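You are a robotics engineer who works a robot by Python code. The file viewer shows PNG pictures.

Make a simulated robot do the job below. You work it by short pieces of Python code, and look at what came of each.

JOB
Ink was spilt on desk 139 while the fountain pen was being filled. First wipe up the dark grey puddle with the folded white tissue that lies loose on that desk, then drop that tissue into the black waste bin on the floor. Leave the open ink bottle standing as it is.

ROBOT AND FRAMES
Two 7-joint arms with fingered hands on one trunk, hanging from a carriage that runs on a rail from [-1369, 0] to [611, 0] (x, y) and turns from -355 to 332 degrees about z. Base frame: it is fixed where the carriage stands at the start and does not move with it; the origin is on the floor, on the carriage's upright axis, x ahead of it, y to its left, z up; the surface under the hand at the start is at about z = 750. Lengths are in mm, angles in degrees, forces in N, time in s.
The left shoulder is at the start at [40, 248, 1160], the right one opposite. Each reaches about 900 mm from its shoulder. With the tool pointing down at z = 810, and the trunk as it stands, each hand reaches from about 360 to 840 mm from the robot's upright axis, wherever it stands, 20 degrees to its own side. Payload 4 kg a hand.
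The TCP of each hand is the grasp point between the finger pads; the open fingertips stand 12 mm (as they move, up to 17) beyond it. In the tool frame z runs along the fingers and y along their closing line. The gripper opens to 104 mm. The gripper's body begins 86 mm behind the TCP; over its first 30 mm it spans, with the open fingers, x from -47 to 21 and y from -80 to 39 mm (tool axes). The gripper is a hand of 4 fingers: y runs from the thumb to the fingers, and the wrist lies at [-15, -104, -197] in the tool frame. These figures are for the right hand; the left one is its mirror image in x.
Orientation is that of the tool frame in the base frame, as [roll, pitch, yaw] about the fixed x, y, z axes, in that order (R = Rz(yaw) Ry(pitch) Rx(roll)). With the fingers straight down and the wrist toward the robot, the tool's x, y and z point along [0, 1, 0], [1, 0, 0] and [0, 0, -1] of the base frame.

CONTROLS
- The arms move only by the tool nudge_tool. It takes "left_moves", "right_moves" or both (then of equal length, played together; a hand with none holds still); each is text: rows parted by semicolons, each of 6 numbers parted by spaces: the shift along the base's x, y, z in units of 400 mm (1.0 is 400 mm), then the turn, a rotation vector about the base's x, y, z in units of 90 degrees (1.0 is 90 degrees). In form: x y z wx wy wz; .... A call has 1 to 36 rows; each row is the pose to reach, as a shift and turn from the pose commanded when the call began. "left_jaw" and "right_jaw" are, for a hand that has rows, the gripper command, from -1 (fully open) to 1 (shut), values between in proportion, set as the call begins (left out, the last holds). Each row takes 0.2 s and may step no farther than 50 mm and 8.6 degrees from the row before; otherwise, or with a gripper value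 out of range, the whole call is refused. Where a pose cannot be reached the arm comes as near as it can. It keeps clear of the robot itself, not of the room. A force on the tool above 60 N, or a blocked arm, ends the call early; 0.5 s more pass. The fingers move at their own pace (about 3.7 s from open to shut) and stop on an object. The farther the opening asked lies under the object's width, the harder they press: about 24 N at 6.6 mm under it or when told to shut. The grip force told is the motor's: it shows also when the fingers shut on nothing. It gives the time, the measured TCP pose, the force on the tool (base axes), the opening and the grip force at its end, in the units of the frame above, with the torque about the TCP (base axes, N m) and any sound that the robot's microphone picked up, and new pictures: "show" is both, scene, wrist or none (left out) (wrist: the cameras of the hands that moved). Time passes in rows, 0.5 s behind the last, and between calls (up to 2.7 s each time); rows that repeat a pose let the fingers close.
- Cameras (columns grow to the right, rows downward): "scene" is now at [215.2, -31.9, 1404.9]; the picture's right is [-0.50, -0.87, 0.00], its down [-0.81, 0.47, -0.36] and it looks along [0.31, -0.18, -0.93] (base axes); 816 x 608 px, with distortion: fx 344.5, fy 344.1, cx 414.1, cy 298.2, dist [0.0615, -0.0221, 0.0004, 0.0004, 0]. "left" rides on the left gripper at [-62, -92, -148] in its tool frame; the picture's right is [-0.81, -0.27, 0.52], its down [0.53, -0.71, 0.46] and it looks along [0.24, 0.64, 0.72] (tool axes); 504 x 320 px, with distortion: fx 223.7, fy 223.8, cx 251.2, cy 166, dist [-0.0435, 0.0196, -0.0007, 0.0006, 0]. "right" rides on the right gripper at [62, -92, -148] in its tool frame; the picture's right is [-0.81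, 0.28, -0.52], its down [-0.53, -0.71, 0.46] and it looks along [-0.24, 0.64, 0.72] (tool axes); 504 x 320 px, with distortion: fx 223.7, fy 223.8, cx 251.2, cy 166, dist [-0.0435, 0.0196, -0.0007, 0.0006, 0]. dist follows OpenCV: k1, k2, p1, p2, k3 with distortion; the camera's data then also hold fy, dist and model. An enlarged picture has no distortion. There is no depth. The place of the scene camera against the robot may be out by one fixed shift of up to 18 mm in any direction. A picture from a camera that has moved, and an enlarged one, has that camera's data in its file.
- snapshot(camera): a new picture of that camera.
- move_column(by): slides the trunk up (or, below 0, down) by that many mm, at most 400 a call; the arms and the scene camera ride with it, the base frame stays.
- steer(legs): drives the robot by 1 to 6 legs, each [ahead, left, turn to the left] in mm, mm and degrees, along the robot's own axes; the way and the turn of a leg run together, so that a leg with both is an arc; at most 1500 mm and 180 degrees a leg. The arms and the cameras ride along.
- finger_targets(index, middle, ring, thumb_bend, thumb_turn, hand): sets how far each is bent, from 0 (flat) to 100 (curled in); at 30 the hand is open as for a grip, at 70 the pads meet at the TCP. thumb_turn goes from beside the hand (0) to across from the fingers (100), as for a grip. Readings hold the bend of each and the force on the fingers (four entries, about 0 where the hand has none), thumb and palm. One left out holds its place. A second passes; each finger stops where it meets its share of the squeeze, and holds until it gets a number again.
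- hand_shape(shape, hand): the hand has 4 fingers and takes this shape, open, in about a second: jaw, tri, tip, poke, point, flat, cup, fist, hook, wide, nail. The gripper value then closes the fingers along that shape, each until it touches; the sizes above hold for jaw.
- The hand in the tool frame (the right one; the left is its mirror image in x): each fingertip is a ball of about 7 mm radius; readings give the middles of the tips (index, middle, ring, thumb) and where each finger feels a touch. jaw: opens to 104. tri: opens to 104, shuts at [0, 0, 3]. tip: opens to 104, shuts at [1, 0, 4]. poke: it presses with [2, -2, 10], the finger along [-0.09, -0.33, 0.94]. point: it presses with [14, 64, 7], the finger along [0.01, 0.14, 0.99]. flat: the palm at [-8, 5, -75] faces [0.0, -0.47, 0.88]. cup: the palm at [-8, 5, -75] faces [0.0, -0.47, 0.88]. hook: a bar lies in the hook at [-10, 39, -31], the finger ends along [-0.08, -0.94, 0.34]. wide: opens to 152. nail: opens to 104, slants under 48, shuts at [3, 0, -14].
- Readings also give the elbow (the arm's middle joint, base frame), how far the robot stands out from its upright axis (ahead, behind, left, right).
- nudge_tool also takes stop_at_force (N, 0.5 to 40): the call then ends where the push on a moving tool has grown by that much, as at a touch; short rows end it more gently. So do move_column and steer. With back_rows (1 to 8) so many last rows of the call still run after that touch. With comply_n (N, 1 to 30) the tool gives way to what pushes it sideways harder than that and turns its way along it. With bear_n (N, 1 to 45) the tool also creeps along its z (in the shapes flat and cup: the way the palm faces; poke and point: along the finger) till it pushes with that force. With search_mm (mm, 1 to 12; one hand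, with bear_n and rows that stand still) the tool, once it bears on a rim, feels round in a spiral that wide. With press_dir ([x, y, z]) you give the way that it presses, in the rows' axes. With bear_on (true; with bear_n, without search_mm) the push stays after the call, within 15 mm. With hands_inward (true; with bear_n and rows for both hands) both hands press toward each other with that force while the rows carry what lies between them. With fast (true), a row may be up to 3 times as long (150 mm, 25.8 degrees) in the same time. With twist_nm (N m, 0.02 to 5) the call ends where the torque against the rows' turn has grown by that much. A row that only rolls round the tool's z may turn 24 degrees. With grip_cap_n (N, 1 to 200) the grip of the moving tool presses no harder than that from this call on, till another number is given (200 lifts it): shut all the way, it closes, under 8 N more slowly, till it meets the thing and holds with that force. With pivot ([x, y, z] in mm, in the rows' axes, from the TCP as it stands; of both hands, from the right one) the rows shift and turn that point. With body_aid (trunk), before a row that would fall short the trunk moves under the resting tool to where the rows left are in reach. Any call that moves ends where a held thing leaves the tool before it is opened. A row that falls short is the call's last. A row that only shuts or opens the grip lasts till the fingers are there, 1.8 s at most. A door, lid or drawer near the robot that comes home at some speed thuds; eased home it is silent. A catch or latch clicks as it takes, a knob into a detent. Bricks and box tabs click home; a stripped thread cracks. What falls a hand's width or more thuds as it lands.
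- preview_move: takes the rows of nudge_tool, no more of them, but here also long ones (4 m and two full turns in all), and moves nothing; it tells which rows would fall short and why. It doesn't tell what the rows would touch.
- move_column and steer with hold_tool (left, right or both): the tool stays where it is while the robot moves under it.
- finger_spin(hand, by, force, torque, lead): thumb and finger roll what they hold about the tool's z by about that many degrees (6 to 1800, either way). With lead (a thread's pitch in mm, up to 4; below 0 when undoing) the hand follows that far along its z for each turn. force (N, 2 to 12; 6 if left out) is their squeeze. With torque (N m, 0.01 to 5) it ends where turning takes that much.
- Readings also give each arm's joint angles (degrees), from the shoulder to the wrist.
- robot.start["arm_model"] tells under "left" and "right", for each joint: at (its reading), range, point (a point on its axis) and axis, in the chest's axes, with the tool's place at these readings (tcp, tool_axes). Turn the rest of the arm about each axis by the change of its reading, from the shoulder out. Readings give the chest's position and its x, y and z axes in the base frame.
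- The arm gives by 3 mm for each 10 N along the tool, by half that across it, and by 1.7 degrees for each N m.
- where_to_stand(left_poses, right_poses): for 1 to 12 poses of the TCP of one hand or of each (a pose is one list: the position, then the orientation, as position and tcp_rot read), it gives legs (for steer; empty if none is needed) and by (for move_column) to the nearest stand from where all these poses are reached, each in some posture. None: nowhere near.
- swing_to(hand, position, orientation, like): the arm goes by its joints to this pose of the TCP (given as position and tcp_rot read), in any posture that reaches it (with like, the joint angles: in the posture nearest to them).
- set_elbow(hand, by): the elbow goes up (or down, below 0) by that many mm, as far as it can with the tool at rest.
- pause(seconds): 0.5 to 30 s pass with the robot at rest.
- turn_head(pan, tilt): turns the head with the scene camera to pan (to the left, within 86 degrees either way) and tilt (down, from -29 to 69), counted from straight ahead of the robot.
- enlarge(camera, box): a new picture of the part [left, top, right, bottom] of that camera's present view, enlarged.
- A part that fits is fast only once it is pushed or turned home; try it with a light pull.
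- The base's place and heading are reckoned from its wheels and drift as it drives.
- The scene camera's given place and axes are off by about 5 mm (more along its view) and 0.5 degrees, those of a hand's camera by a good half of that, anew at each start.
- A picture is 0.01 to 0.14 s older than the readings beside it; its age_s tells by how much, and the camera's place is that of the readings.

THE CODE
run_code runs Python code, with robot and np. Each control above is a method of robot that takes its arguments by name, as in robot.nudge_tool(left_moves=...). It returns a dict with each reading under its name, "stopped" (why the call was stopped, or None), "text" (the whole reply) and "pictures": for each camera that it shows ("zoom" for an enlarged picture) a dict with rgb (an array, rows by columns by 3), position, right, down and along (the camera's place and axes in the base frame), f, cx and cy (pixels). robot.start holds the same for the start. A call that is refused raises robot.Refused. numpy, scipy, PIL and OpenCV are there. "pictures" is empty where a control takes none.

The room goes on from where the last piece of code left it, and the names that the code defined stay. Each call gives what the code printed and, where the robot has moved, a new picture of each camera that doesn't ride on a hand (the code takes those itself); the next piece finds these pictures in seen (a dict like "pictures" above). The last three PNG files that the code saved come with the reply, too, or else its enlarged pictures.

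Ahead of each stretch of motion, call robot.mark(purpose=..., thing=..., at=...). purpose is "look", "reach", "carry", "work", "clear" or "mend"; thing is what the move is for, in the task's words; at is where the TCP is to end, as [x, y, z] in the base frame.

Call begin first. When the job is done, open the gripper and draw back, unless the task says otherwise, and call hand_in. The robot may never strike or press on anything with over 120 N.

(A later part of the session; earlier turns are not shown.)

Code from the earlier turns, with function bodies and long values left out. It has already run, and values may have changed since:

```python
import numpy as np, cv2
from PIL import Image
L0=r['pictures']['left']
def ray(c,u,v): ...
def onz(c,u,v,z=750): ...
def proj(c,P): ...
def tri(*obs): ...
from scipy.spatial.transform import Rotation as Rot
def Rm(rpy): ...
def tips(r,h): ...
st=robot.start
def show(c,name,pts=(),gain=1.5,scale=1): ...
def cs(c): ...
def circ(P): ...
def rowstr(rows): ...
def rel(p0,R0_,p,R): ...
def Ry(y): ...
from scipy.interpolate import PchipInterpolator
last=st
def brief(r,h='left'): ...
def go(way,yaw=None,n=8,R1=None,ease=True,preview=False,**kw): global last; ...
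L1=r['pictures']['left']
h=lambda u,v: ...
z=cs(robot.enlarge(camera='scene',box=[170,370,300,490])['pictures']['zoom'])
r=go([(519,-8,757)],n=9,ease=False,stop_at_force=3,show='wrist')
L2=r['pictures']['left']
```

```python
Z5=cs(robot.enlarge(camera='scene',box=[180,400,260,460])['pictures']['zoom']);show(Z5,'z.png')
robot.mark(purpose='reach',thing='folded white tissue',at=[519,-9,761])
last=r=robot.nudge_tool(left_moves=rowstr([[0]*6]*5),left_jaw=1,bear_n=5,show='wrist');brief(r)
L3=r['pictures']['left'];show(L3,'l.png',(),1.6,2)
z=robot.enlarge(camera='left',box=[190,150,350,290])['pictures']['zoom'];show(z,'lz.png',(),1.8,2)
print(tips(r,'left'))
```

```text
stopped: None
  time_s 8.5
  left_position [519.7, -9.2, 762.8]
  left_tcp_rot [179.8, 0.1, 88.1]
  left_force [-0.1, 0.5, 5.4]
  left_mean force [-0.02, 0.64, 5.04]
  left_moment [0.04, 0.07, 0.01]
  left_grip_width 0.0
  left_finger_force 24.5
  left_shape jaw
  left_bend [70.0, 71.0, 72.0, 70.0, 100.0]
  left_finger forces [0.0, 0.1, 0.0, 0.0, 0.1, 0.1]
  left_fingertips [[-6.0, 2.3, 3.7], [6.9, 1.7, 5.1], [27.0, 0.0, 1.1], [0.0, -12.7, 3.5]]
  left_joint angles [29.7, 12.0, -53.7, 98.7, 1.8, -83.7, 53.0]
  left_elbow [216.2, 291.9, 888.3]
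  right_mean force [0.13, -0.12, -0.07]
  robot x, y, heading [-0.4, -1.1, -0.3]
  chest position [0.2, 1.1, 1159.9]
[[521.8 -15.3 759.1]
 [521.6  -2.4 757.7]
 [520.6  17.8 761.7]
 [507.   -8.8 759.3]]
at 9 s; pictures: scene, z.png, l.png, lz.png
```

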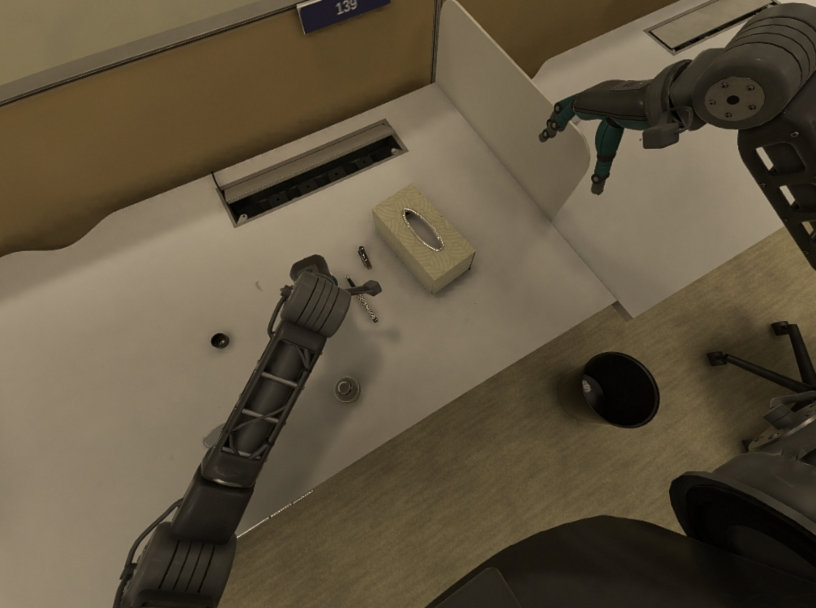

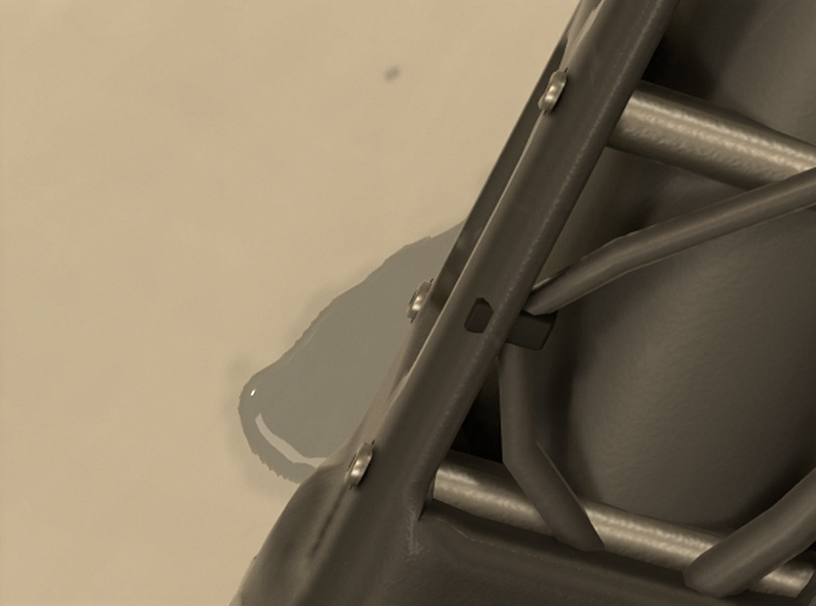

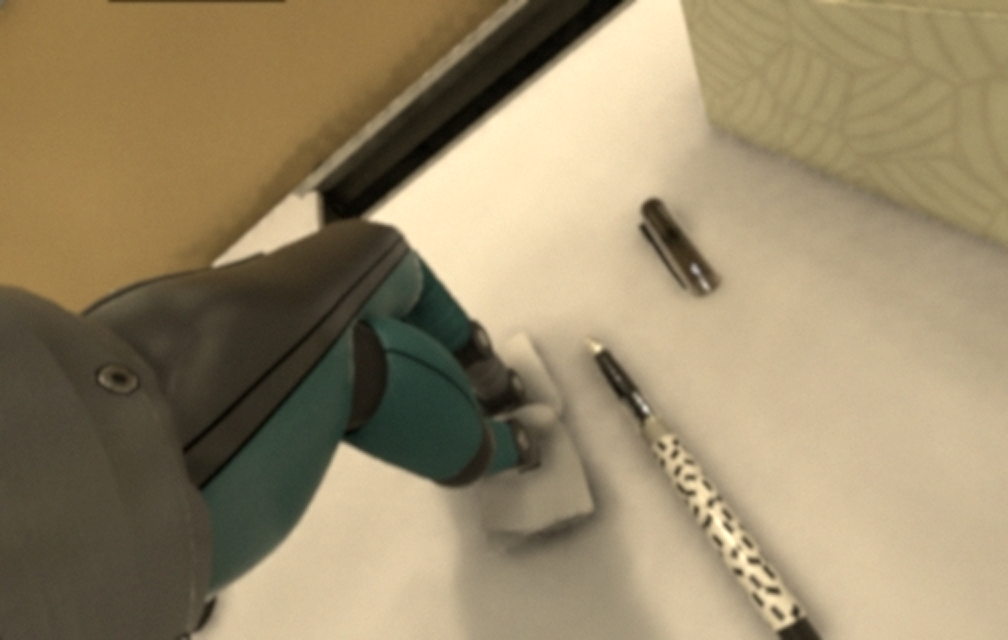

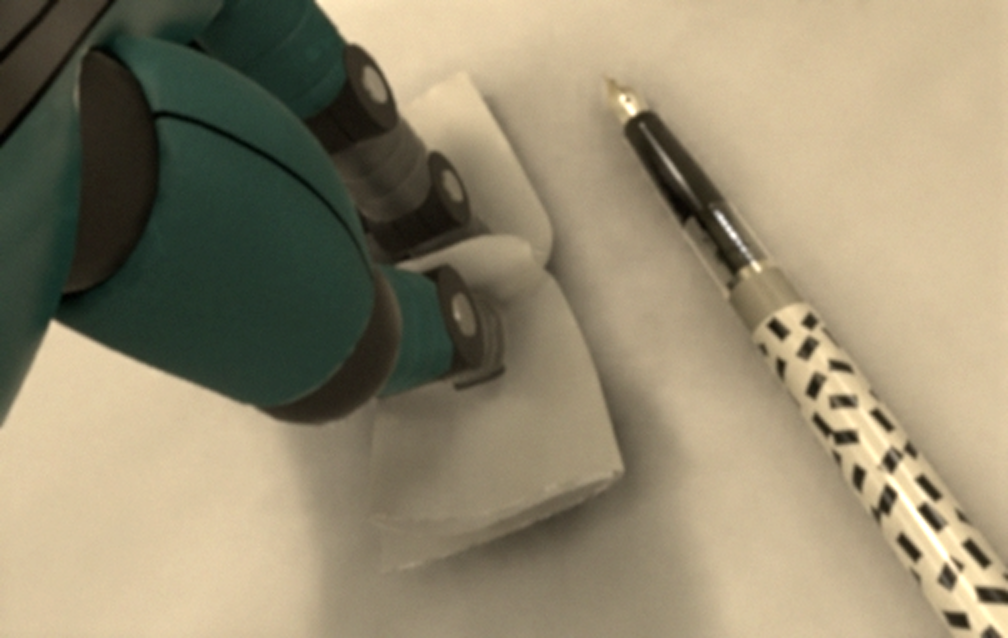

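```python
Z2c=cs(Z2)
out1=[onz(Z2c,*p) for p in [(316,270),(360,256),(381,272),(355,315),(332,375),(353,430),(340,480),(302,510)]]
out2=[onz(Z5,*p) for p in [(462,222),(400,250),(330,303),(290,352),(250,380),(238,410),(255,455),(298,483)]]
print(np.array(out1)[:,:2],np.array(out2)[:,:2])
robot.mark(purpose='carry',thing='folded white tissue',at=[520,-9,862])
last=r=robot.move_column(by=100);brief(r)
z=robot.enlarge(camera='left',box=[170,130,370,310])['pictures']['zoom'];show(z,'lz.png',(),1.8,2)
Z6=cs(robot.enlarge(camera='scene',box=[190,380,310,470])['pictures']['zoom']);show(Z6,'z.png',out1+out2)
R1=robot.snapshot(camera='right')['pictures']['right'];show(R1,'r.png',(),1.6,2)
```

```text
[[379.6 221.4]
 [377.7 212.6]
 [372.6 209.9]
 [367.3 217.5]
 [358.7 225.6]
 [346.7 225.6]
 [339.1 231.1]
 [337.6 239.7]] [[387.2 251.9]
 [388.2 262.8]
 [385.9 276.2]
 [381.6 284.8]
 [380.7 292.2]
 [377.  295.5]
 [368.6 295.2]
 [360.6 290.2]]
stopped: None
  time_s 10.6
  left_position [518.0, -10.9, 861.3]
  left_tcp_rot [179.9, 0.0, 88.1]
  left_force [-0.3, 0.3, 1.2]
  left_moment [-0.02, -0.02, 0.06]
  left_grip_width 0.0
  left_finger_force 23.6
  left_shape jaw
  left_bend [70.0, 71.0, 72.0, 70.0, 100.0]
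  left_finger forces [0.0, 0.1, 0.1, 0.1, 0.0, 0.1]
  left_fingertips [[-6.2, 2.2, 4.2], [6.9, 1.7, 5.1], [27.0, 0.0, 1.1], [0.0, -12.7, 3.5]]
  left_joint angles [29.6, 12.0, -53.9, 98.6, 1.6, -83.5, 53.2]
  left_elbow [217.4, 289.5, 987.2]
  robot x, y, heading [-0.4, -1.1, -0.3]
  chest position [-0.2, -0.4, 1259.0]
at 11 s; pictures: scene, lz.png, z.png, r.png
```

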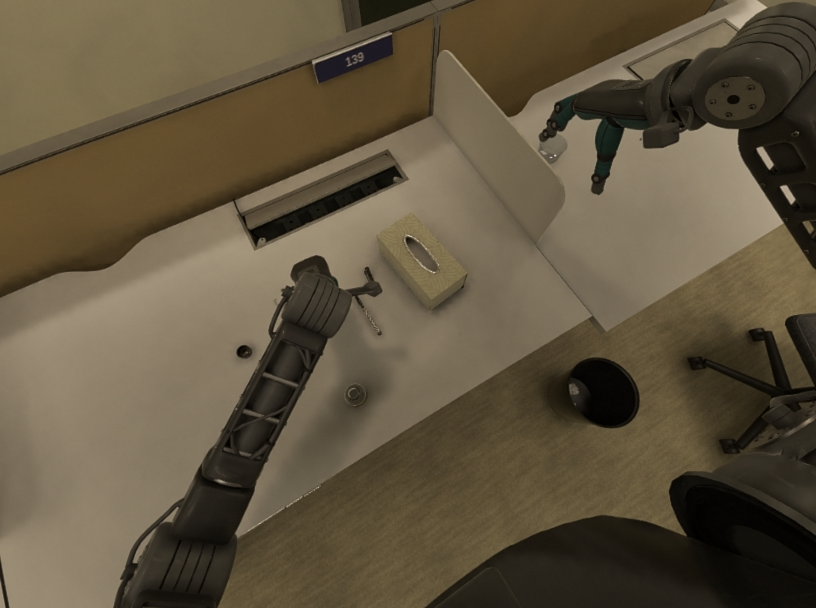

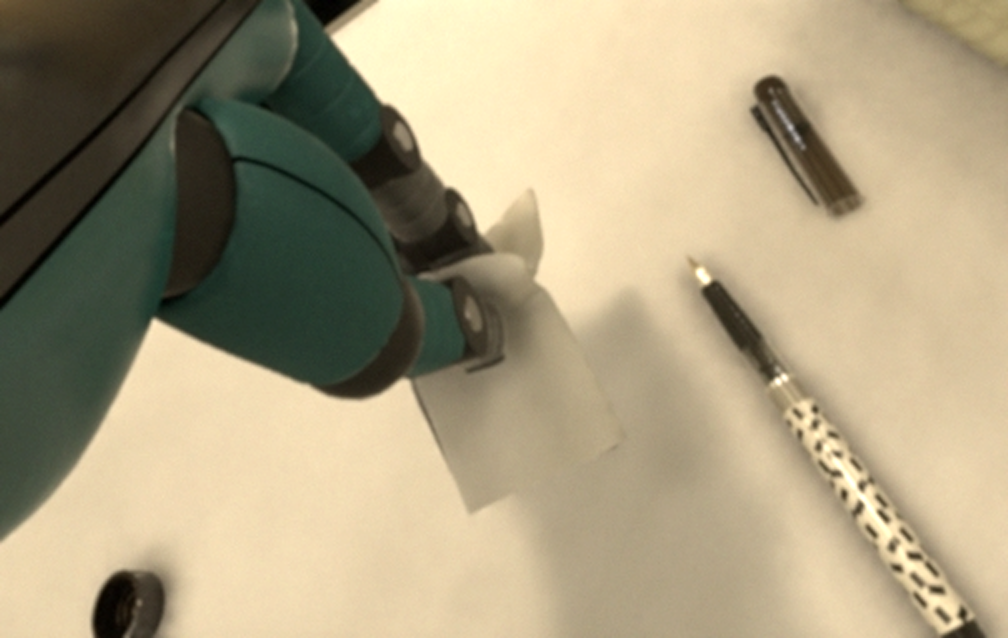

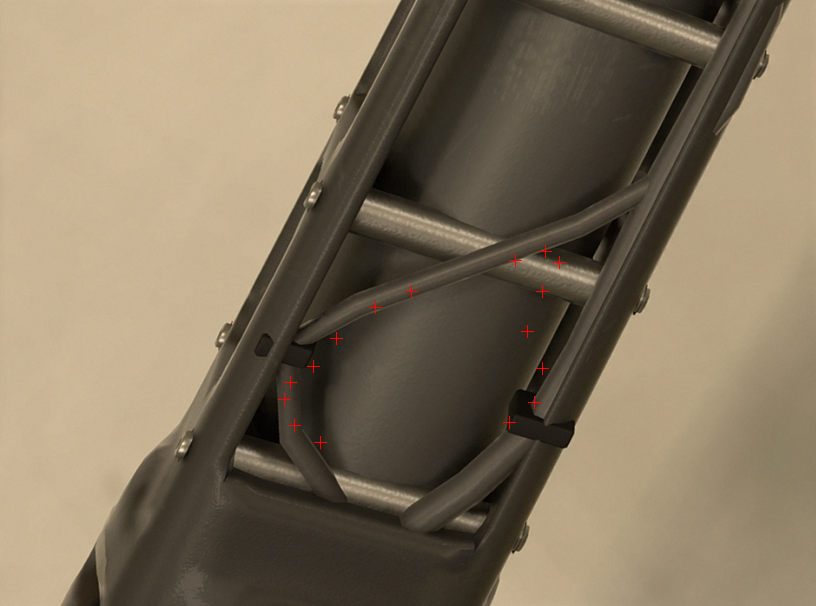

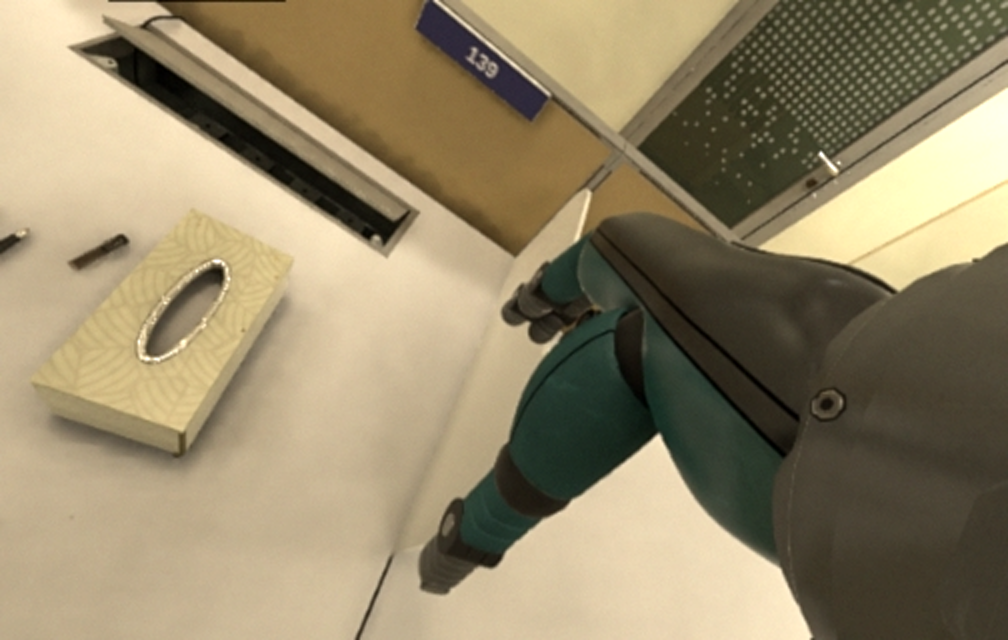

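```python
go([(440,160,845),(366,328,797)],yaw=90,n=12,preview=True)
robot.mark(purpose='carry',thing='folded white tissue',at=[366,328,797])
r=go([(440,160,845),(366,328,797)],yaw=90,n=12,show='wrist');brief(r)
L4=r['pictures']['left'];show(L4,'l.png',out1+out2,1.6,2)
u,v=proj(cs(robot.snapshot(camera='scene')['pictures']['scene']),(362,275,750))
PB=[int(u-60),int(v-50),int(u+60),int(v+40)]
Z7=cs(robot.enlarge(camera='scene',box=PB)['pictures']['zoom']);show(Z7,'z.png',out1+out2+list(tips(r,'left')))
```

```text
every row is in reach
left fingertips at the last pose, as now bent (base frame): [[369.0, 323.0, 793.0], [369.0, 336.0, 792.0], [367.0, 356.0, 796.0], [355.0, 328.0, 793.0]]
stopped: None
  time_s 16.9
  left_position [366.0, 327.4, 795.5]
  left_tcp_rot [179.8, 0.1, 90.0]
  left_force [0.1, -0.1, -0.9]
  left_moment [-0.03, 0.0, 0.0]
  left_grip_width 0.0
  left_finger_force 24.2
  left_shape jaw
  left_bend [70.0, 71.0, 72.0, 70.0, 100.0]
  left_finger forces [0.0, 0.1, 0.0, 0.0, 0.1, 0.0]
  left_fingertips [[-6.2, 2.2, 4.2], [6.9, 1.7, 5.1], [27.0, 0.0, 1.1], [0.7, -12.4, 3.3]]
  left_joint angles [-16.2, 75.9, -30.1, 126.8, 8.1, -45.4, 72.2]
  left_elbow [42.3, 558.8, 1159.3]
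  robot x, y, heading [-0.4, -1.1, -0.3]
  chest position [-0.1, -0.5, 1259.3]
at 17 s; pictures: scene, l.png, z.png
```

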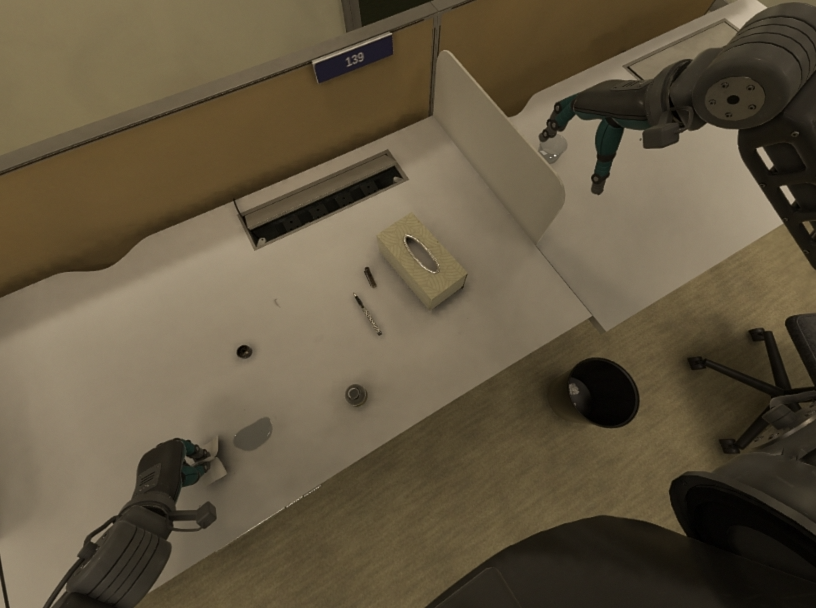

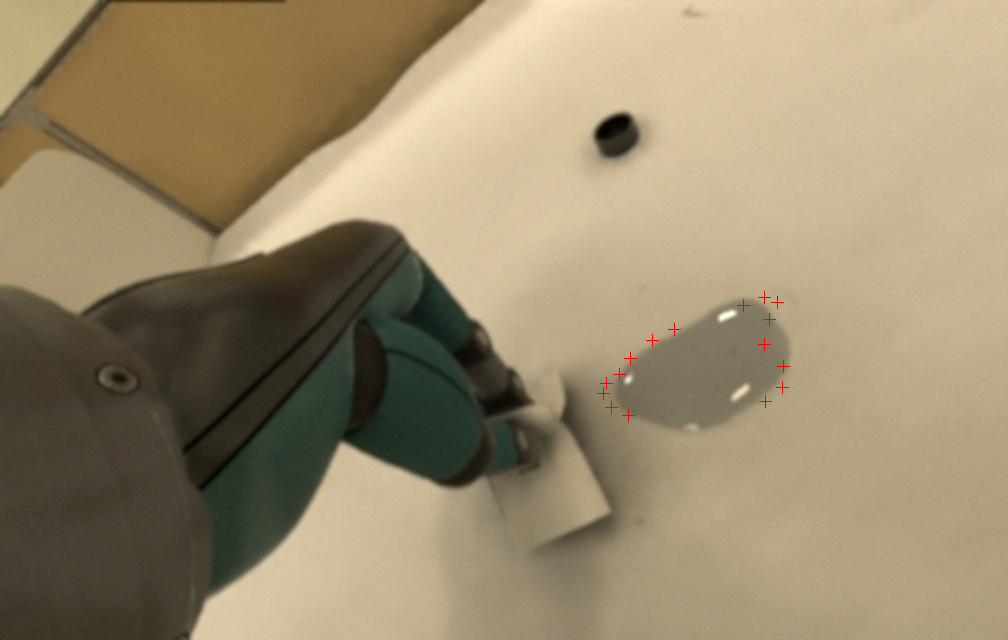

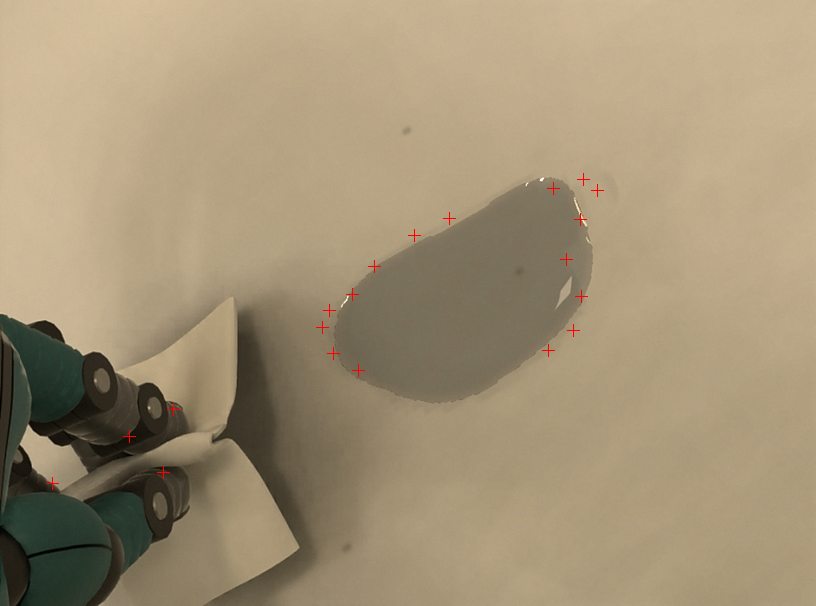

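```python
out=[onz(Z7,*p) for p in [(335,335),(352,292),(390,255),(440,232),(500,196),(545,178),(572,190),(592,255),(582,305),(540,352),(490,390),(440,403),(385,392),(348,372)]]
print(np.array(out).min(0),np.array(out).max(0))
robot.mark(purpose='work',thing='dark grey puddle',at=[366,195,763])
r=go([(366,324,764)],n=5,R1=Ry(90));print(r['stopped'],r['left_position'],r['left_force'])
zc=r['left_position'][2]
r=go([(366,195,zc)],n=28,ease=False,bear_n=3,show='wrist');brief(r)
L5=r['pictures']['left'];show(L5,'l.png',out,1.6,2)
PB=[200,385,320,475]
Z8=cs(robot.enlarge(camera='scene',box=PB)['pictures']['zoom']);show(Z8,'z.png',out)
```

```text
[335.8 216.7 750. ] [386.3 293.1 750. ]
None [366.7, 323.9, 766.3] [0.1, 1.0, -0.4]
stopped: None
  time_s 24.6
  left_position [366.4, 195.9, 763.1]
  left_tcp_rot [179.8, 0.0, 90.0]
  left_force [1.0, 1.7, 2.0]
  left_moment [0.01, 0.03, 0.01]
  left_grip_width 0.0
  left_finger_force 23.7
  left_shape jaw
  left_bend [70.0, 71.0, 72.0, 70.0, 100.0]
  left_finger forces [0.1, 0.1, 0.1, 0.0, 0.0, 0.1]
  left_fingertips [[-6.2, 2.2, 4.2], [6.9, 1.7, 5.1], [27.0, 0.0, 1.1], [0.7, -12.4, 3.3]]
  left_joint angles [-6.8, 47.5, -41.4, 123.7, -3.9, -63.1, 61.3]
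  left_elbow [33.2, 471.7, 1021.3]
  robot x, y, heading [-0.4, -1.1, -0.3]
  chest position [0.0, -0.3, 1259.3]
at 25 s; pictures: scene, l.png, z.png
```

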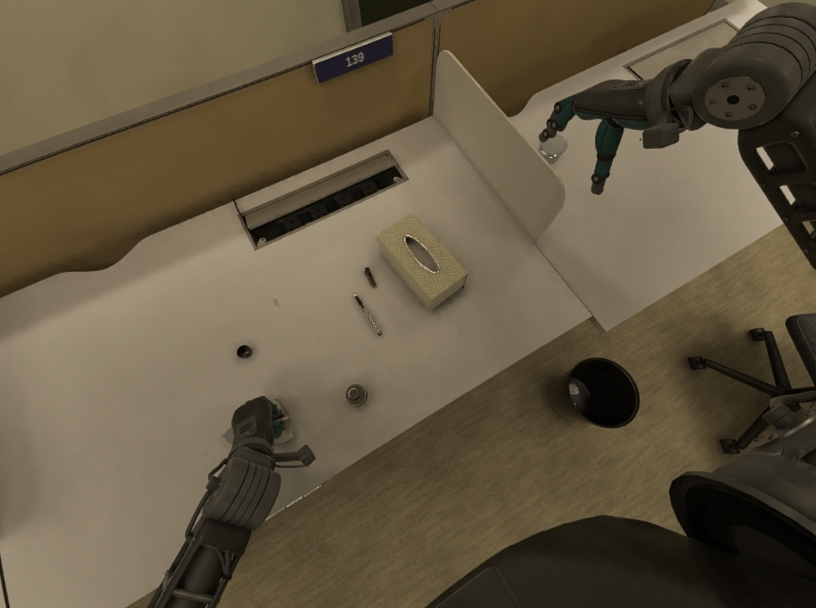

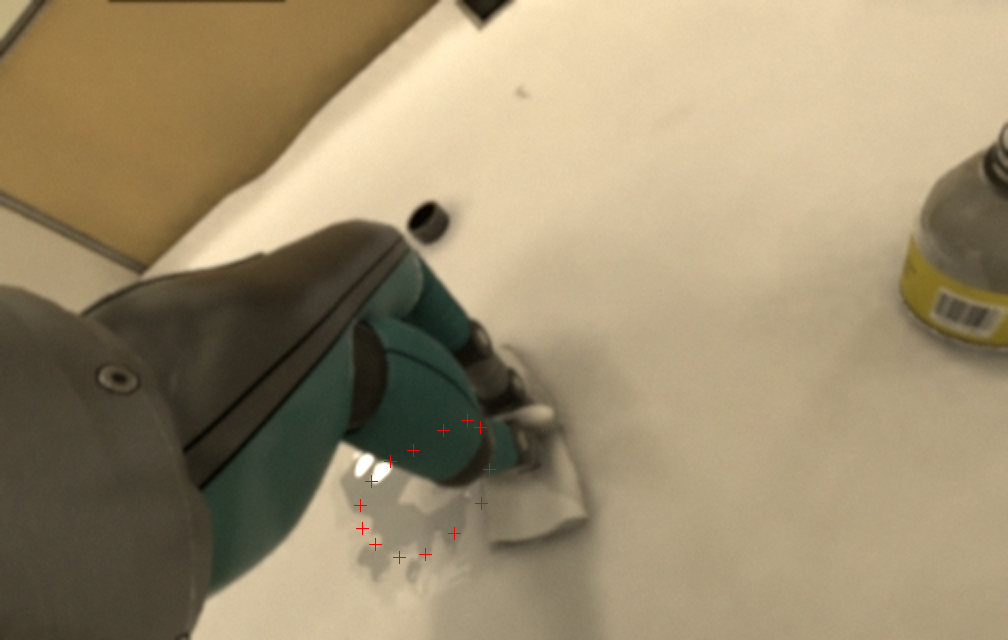

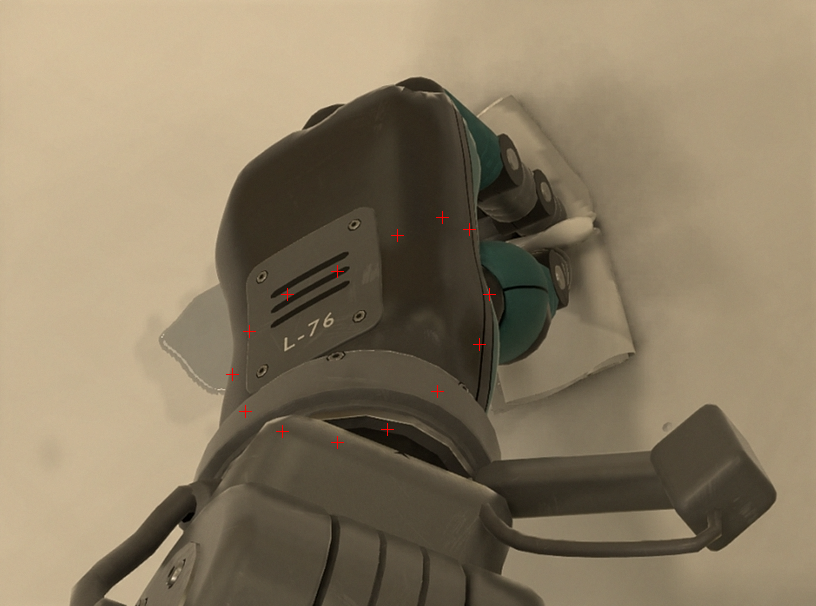

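```python
def top(c,x0=280,x1=450,y0=140,y1=370,s=4,z=750):
    xs=np.arange(x1,x0,-1/s);ys=np.arange(y1,y0,-1/s)
    X,Y=np.meshgrid(xs,ys,indexing='ij')
    d=np.stack([X,Y,np.full_like(X,z)],-1)-np.array(c['position'])
    a=d@c['along'];x=d@c['right']/a;y=d@c['down']/a
    if c.get('dist') is not None:
        k1,k2,p1,p2,k3=c['dist'];r2=x*x+y*y;k=1+k1*r2+k2*r2*r2
        x,y=x*k+2*p1*x*y+p2*(r2+2*x*x),y*k+p1*(r2+2*y*y)+2*p2*x*y
    im=cv2.remap(c['rgb'],(x*c['f']+c['cx']).astype('f4'),(y*c.get('fy',c['f'])+c['cy']).astype('f4'),cv2.INTER_CUBIC)
    g=im.astype(float);m=np.percentile(g[...,1],90)
    im=np.ascontiguousarray(np.clip((g/m-0.3)/0.85*255,0,255).astype('uint8'))
    for xx in range((x0//20+1)*20,x1,20):
        v=int((x1-xx)*s);cv2.line(im,(0,v),(12,v),(255,0,0));cv2.putText(im,str(xx),(14,v+4),0,.4,(255,0,0))
    for yy in range((y0//20+1)*20,y1,20):
        u=int((y1-yy)*s);cv2.line(im,(u,0),(u,12),(255,0,0));cv2.putText(im,str(yy),(u-12,24),0,.4,(255,0,0))
    return im
z=robot.enlarge(camera='left',box=[130,190,330,320])['pictures']['zoom'];show(z,'lz.png',(),1.6,2)
Image.fromarray(top(z)).save('t1.png');Image.fromarray(top(Z8)).save('t2.png')
```

```text
at 25 s; pictures: lz.png, t1.png, t2.png
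```

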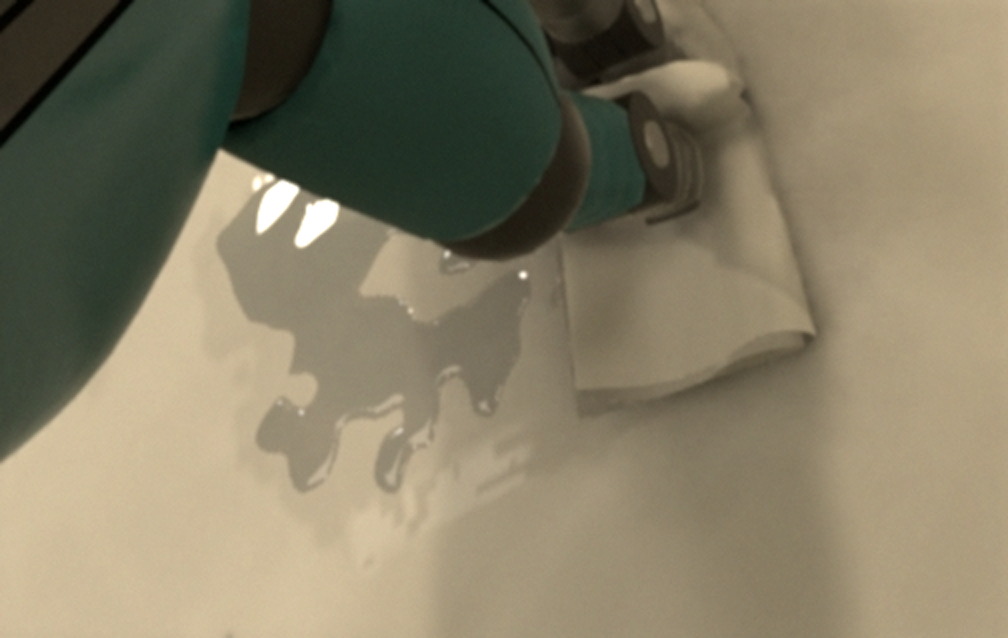

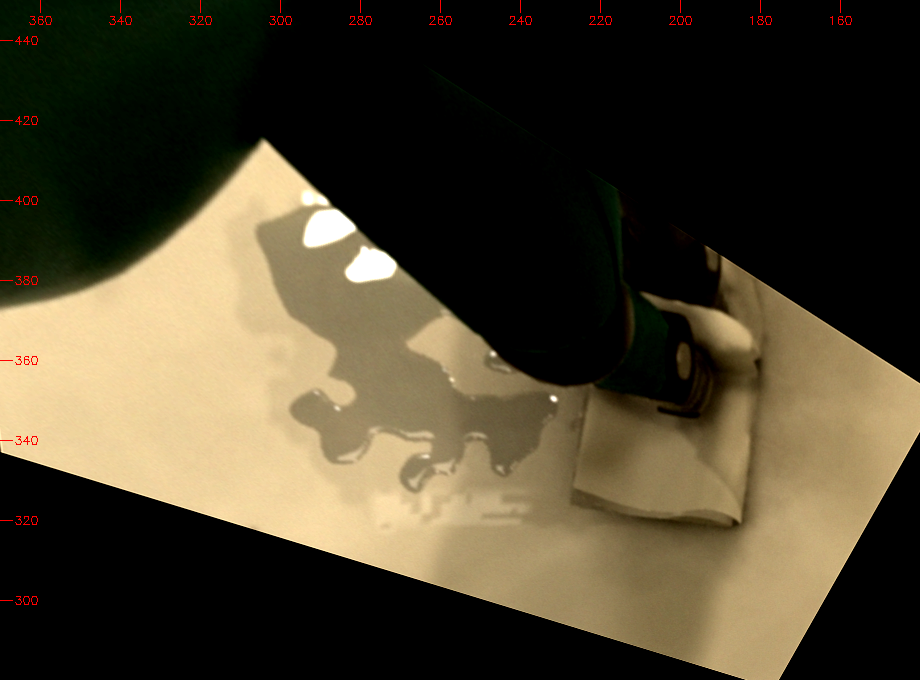

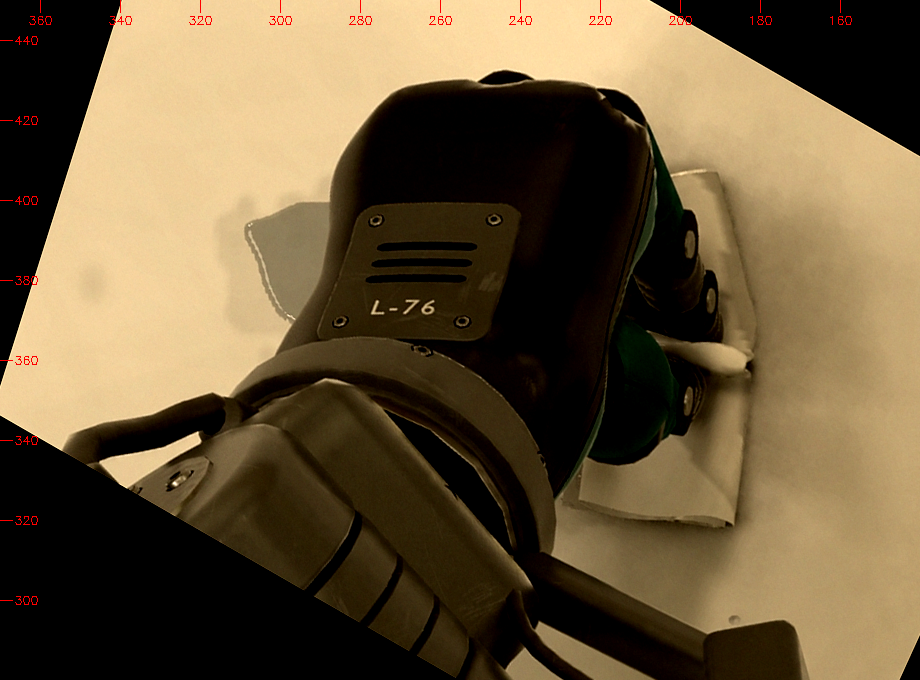

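```python
robot.mark(purpose='work',thing='dark grey puddle',at=[372,335,763])
r=go([(364,250,763),(372,300,763),(372,335,763)],n=36,ease=False,R1=Ry(90),bear_n=2.5,show='wrist');brief(r)
def look(tag=''):
    global ZS,ZH
    ZS=cs(robot.enlarge(camera='scene',box=[190,380,320,478])['pictures']['zoom'])
    ZH=robot.enlarge(camera='left',box=[190,120,480,305])['pictures']['zoom']
    show(ZH,'lz.png',(),1.6,2);show(ZS,'z.png');Image.fromarray(top(ZS)).save('t2.png')
look()
```

```text
stopped: None
  time_s 32.3
  left_position [371.6, 336.2, 764.4]
  left_tcp_rot [-179.8, -0.2, 90.1]
  left_force [-0.5, -1.0, 2.4]
  left_moment [0.03, 0.01, -0.05]
  left_grip_width 0.0
  left_finger_force 23.8
  left_shape jaw
  left_bend [70.0, 71.0, 72.0, 70.0, 100.0]
  left_finger forces [0.1, 0.1, 0.0, 0.1, 0.1, 0.0]
  left_fingertips [[-6.2, 2.2, 4.2], [6.9, 1.7, 5.1], [27.0, 0.0, 1.1], [0.7, -12.4, 3.3]]
  left_joint angles [-16.5, 69.7, -29.6, 120.7, 8.0, -43.3, 66.5]
  left_elbow [25.0, 549.0, 1126.7]
  robot x, y, heading [-0.4, -1.1, -0.3]
  chest position [-0.1, -0.5, 1259.2]
at 32 s; pictures: scene, lz.png, z.png, t2.png
```

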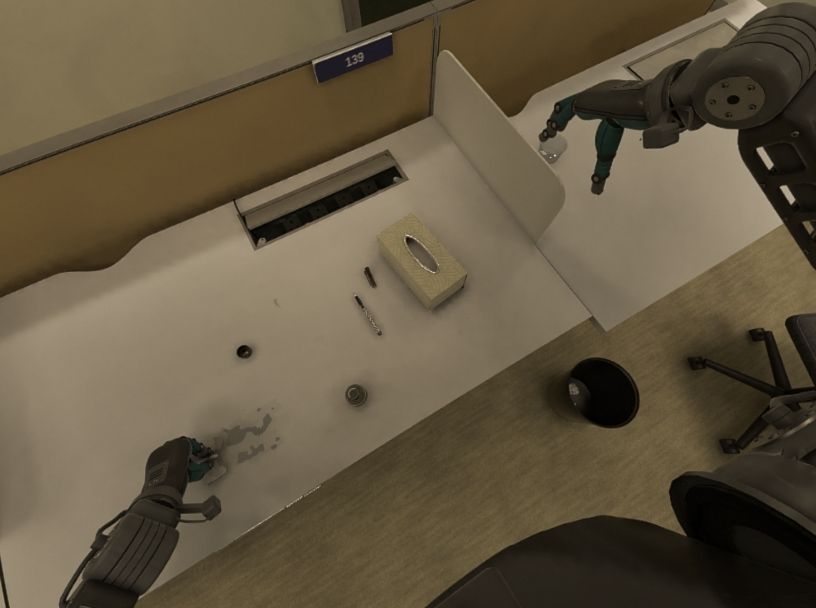

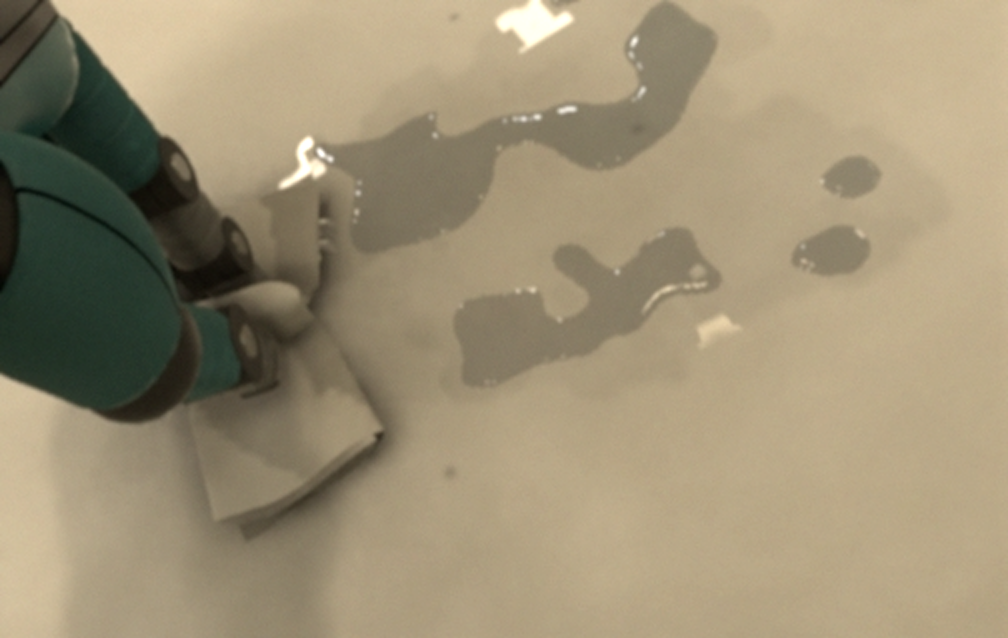

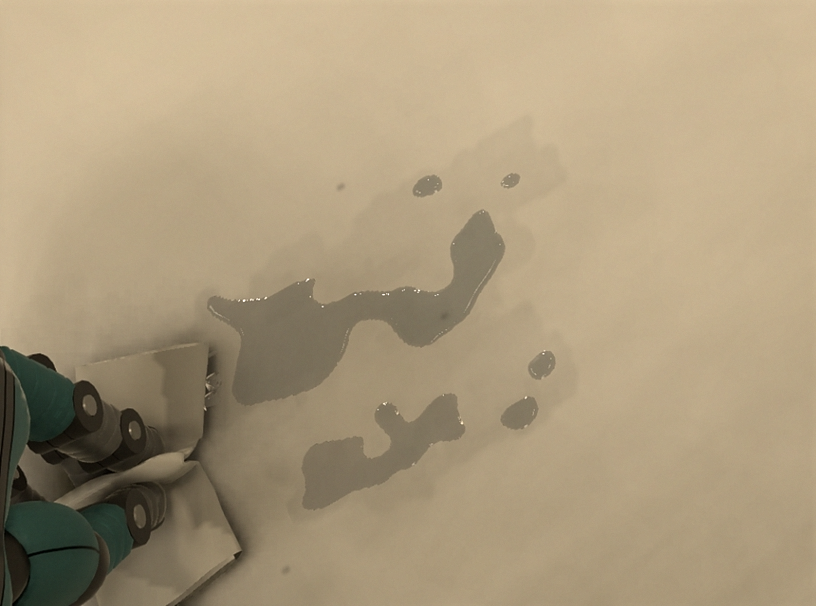

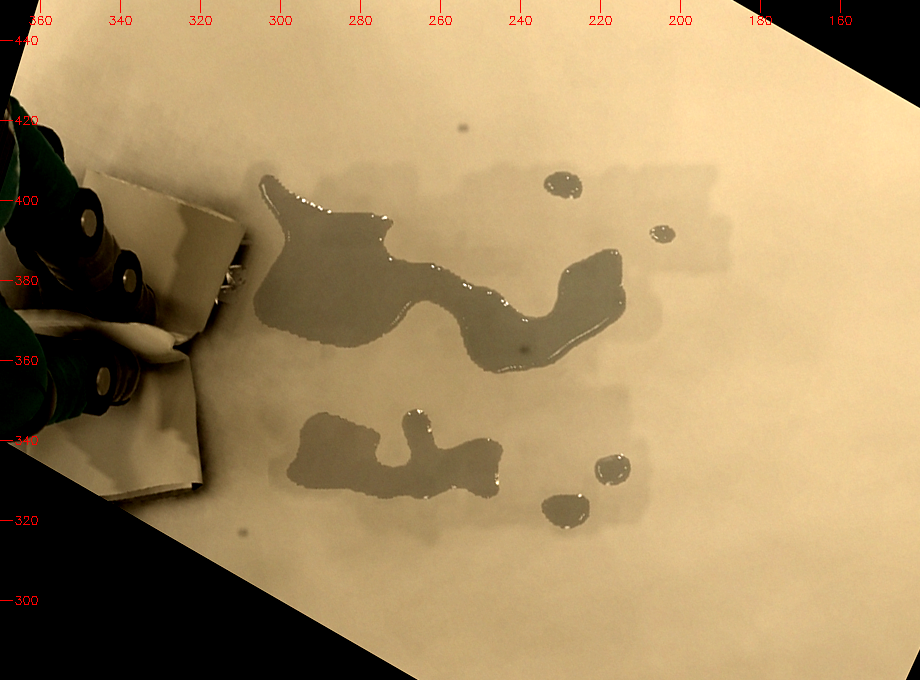

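```python
def topraw(c,x0=280,x1=450,y0=140,y1=370,s=4,z=750):
    xs=np.arange(x1,x0,-1/s);ys=np.arange(y1,y0,-1/s)
    X,Y=np.meshgrid(xs,ys,indexing='ij')
    d=np.stack([X,Y,np.full_like(X,z)],-1)-np.array(c['position'])
    a=d@c['along'];x=d@c['right']/a;y=d@c['down']/a
    return cv2.remap(c['rgb'],(x*c['f']+c['cx']).astype('f4'),(y*c['f']+c['cy']).astype('f4'),cv2.INTER_CUBIC),X,Y
def blobs(c,ymax=308,thr=.84):
    im,X,Y=topraw(c);g=cv2.GaussianBlur(im[...,0].astype('f4'),(0,0),1.5)
    bg=cv2.morphologyEx(cv2.medianBlur(im[...,0],15),cv2.MORPH_CLOSE,cv2.getStructuringElement(cv2.MORPH_ELLIPSE,(231,231))).astype(float)
    m=(g<thr*bg)&(Y<ymax)&(Y>185)&(X>300)&(X<425)
    n,lab,stt,cen=cv2.connectedComponentsWithStats(m.astype('uint8'))
    for i in range(1,n):
        if stt[i,4]>40: k=lab==i;print(round(stt[i,4]/16),'mm2 at',X[k].mean().round(),Y[k].mean().round(),np.median(im[k],0))
blobs(Z7,298);print();blobs(ZS)
z=cs(robot.enlarge(camera='scene',box=[175,430,250,490])['pictures']['zoom']);show(z,'z.png',(),2)
z=robot.enlarge(camera='left',box=[215,165,325,285])['pictures']['zoom'];show(z,'lz.png',(),1.8,2)
```

```text
3143 mm2 at 363.0 255.0 [82. 75. 61.]
30 mm2 at 345.0 297.0 [91. 81. 64.]

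44 mm2 at 404.0 229.0 [93. 86. 71.]
1938 mm2 at 377.0 267.0 [83. 76. 62.]
17 mm2 at 392.0 204.0 [99. 89. 73.]
717 mm2 at 335.0 273.0 [85. 77. 62.]
48 mm2 at 333.0 217.0 [91. 83. 69.]
78 mm2 at 323.0 228.0 [87. 80. 65.]
8 mm2 at 302.0 304.0 [1.5 1.  1. ]
at 32 s; pictures: z.png, lz.png
```

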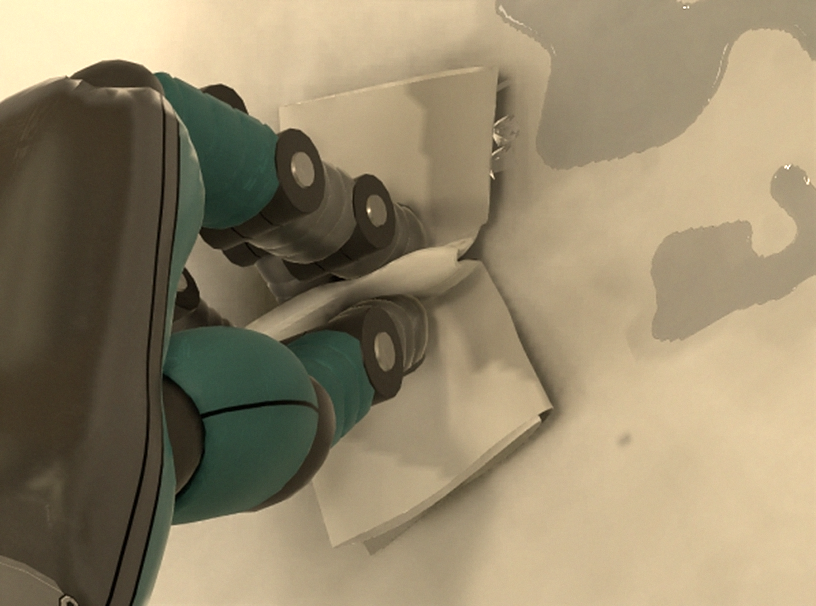

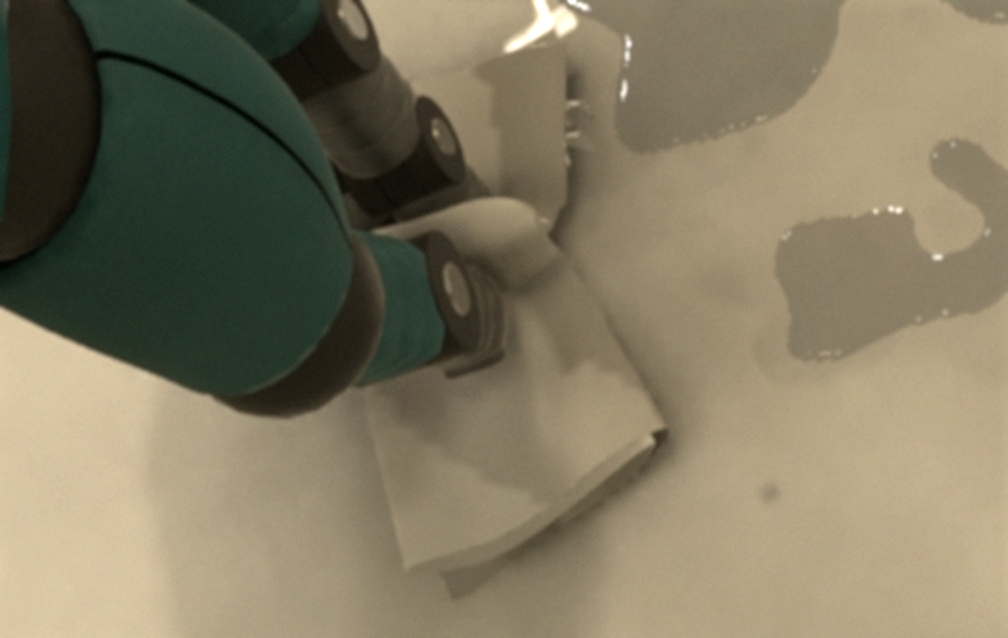

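```python
robot.mark(purpose='work',thing='dark grey puddle',at=[384,280,763])
def wipe(way,speed=15,dwell=0,bear=4,**kw):
    global last
    p0=np.array(last['left_position'],float)
    P=np.vstack([p0[:2]]+[np.array(w,float) for w in way])
    d=np.r_[0,np.cumsum(np.linalg.norm(np.diff(P,axis=0),axis=1)+1e-6)]
    f=PchipInterpolator(d,P);n=max(1,int(np.ceil(d[-1]/speed/.2)))
    Q=[f(d[-1]*k/n) for k in range(1,n+1)]+[P[-1]]*int(dwell/.2)
    nc=int(np.ceil(len(Q)/36))
    for ch in np.array_split(np.array(Q),nc):
        p0=np.array(last['left_position'],float)
        rows=[list((q-p0[:2])/400)+[0,0,0,0] for q in ch]
        last=robot.nudge_tool(left_moves=rowstr(rows),bear_n=bear,**kw)
        print(last['time_s'],last['stopped'],last['left_position'],last['left_tcp_rot'],last['left_force'])
        if last['stopped']: break
    return last
r=wipe([(382,300),(384,280)],speed=20,dwell=4,bear=5)
look()
```

```text
39.7 None [385.3, 280.2, 763.8] [-179.7, -0.2, 90.1] [-0.4, 2.8, 5.6]
at 40 s; pictures: scene, lz.png, z.png, t2.png
```

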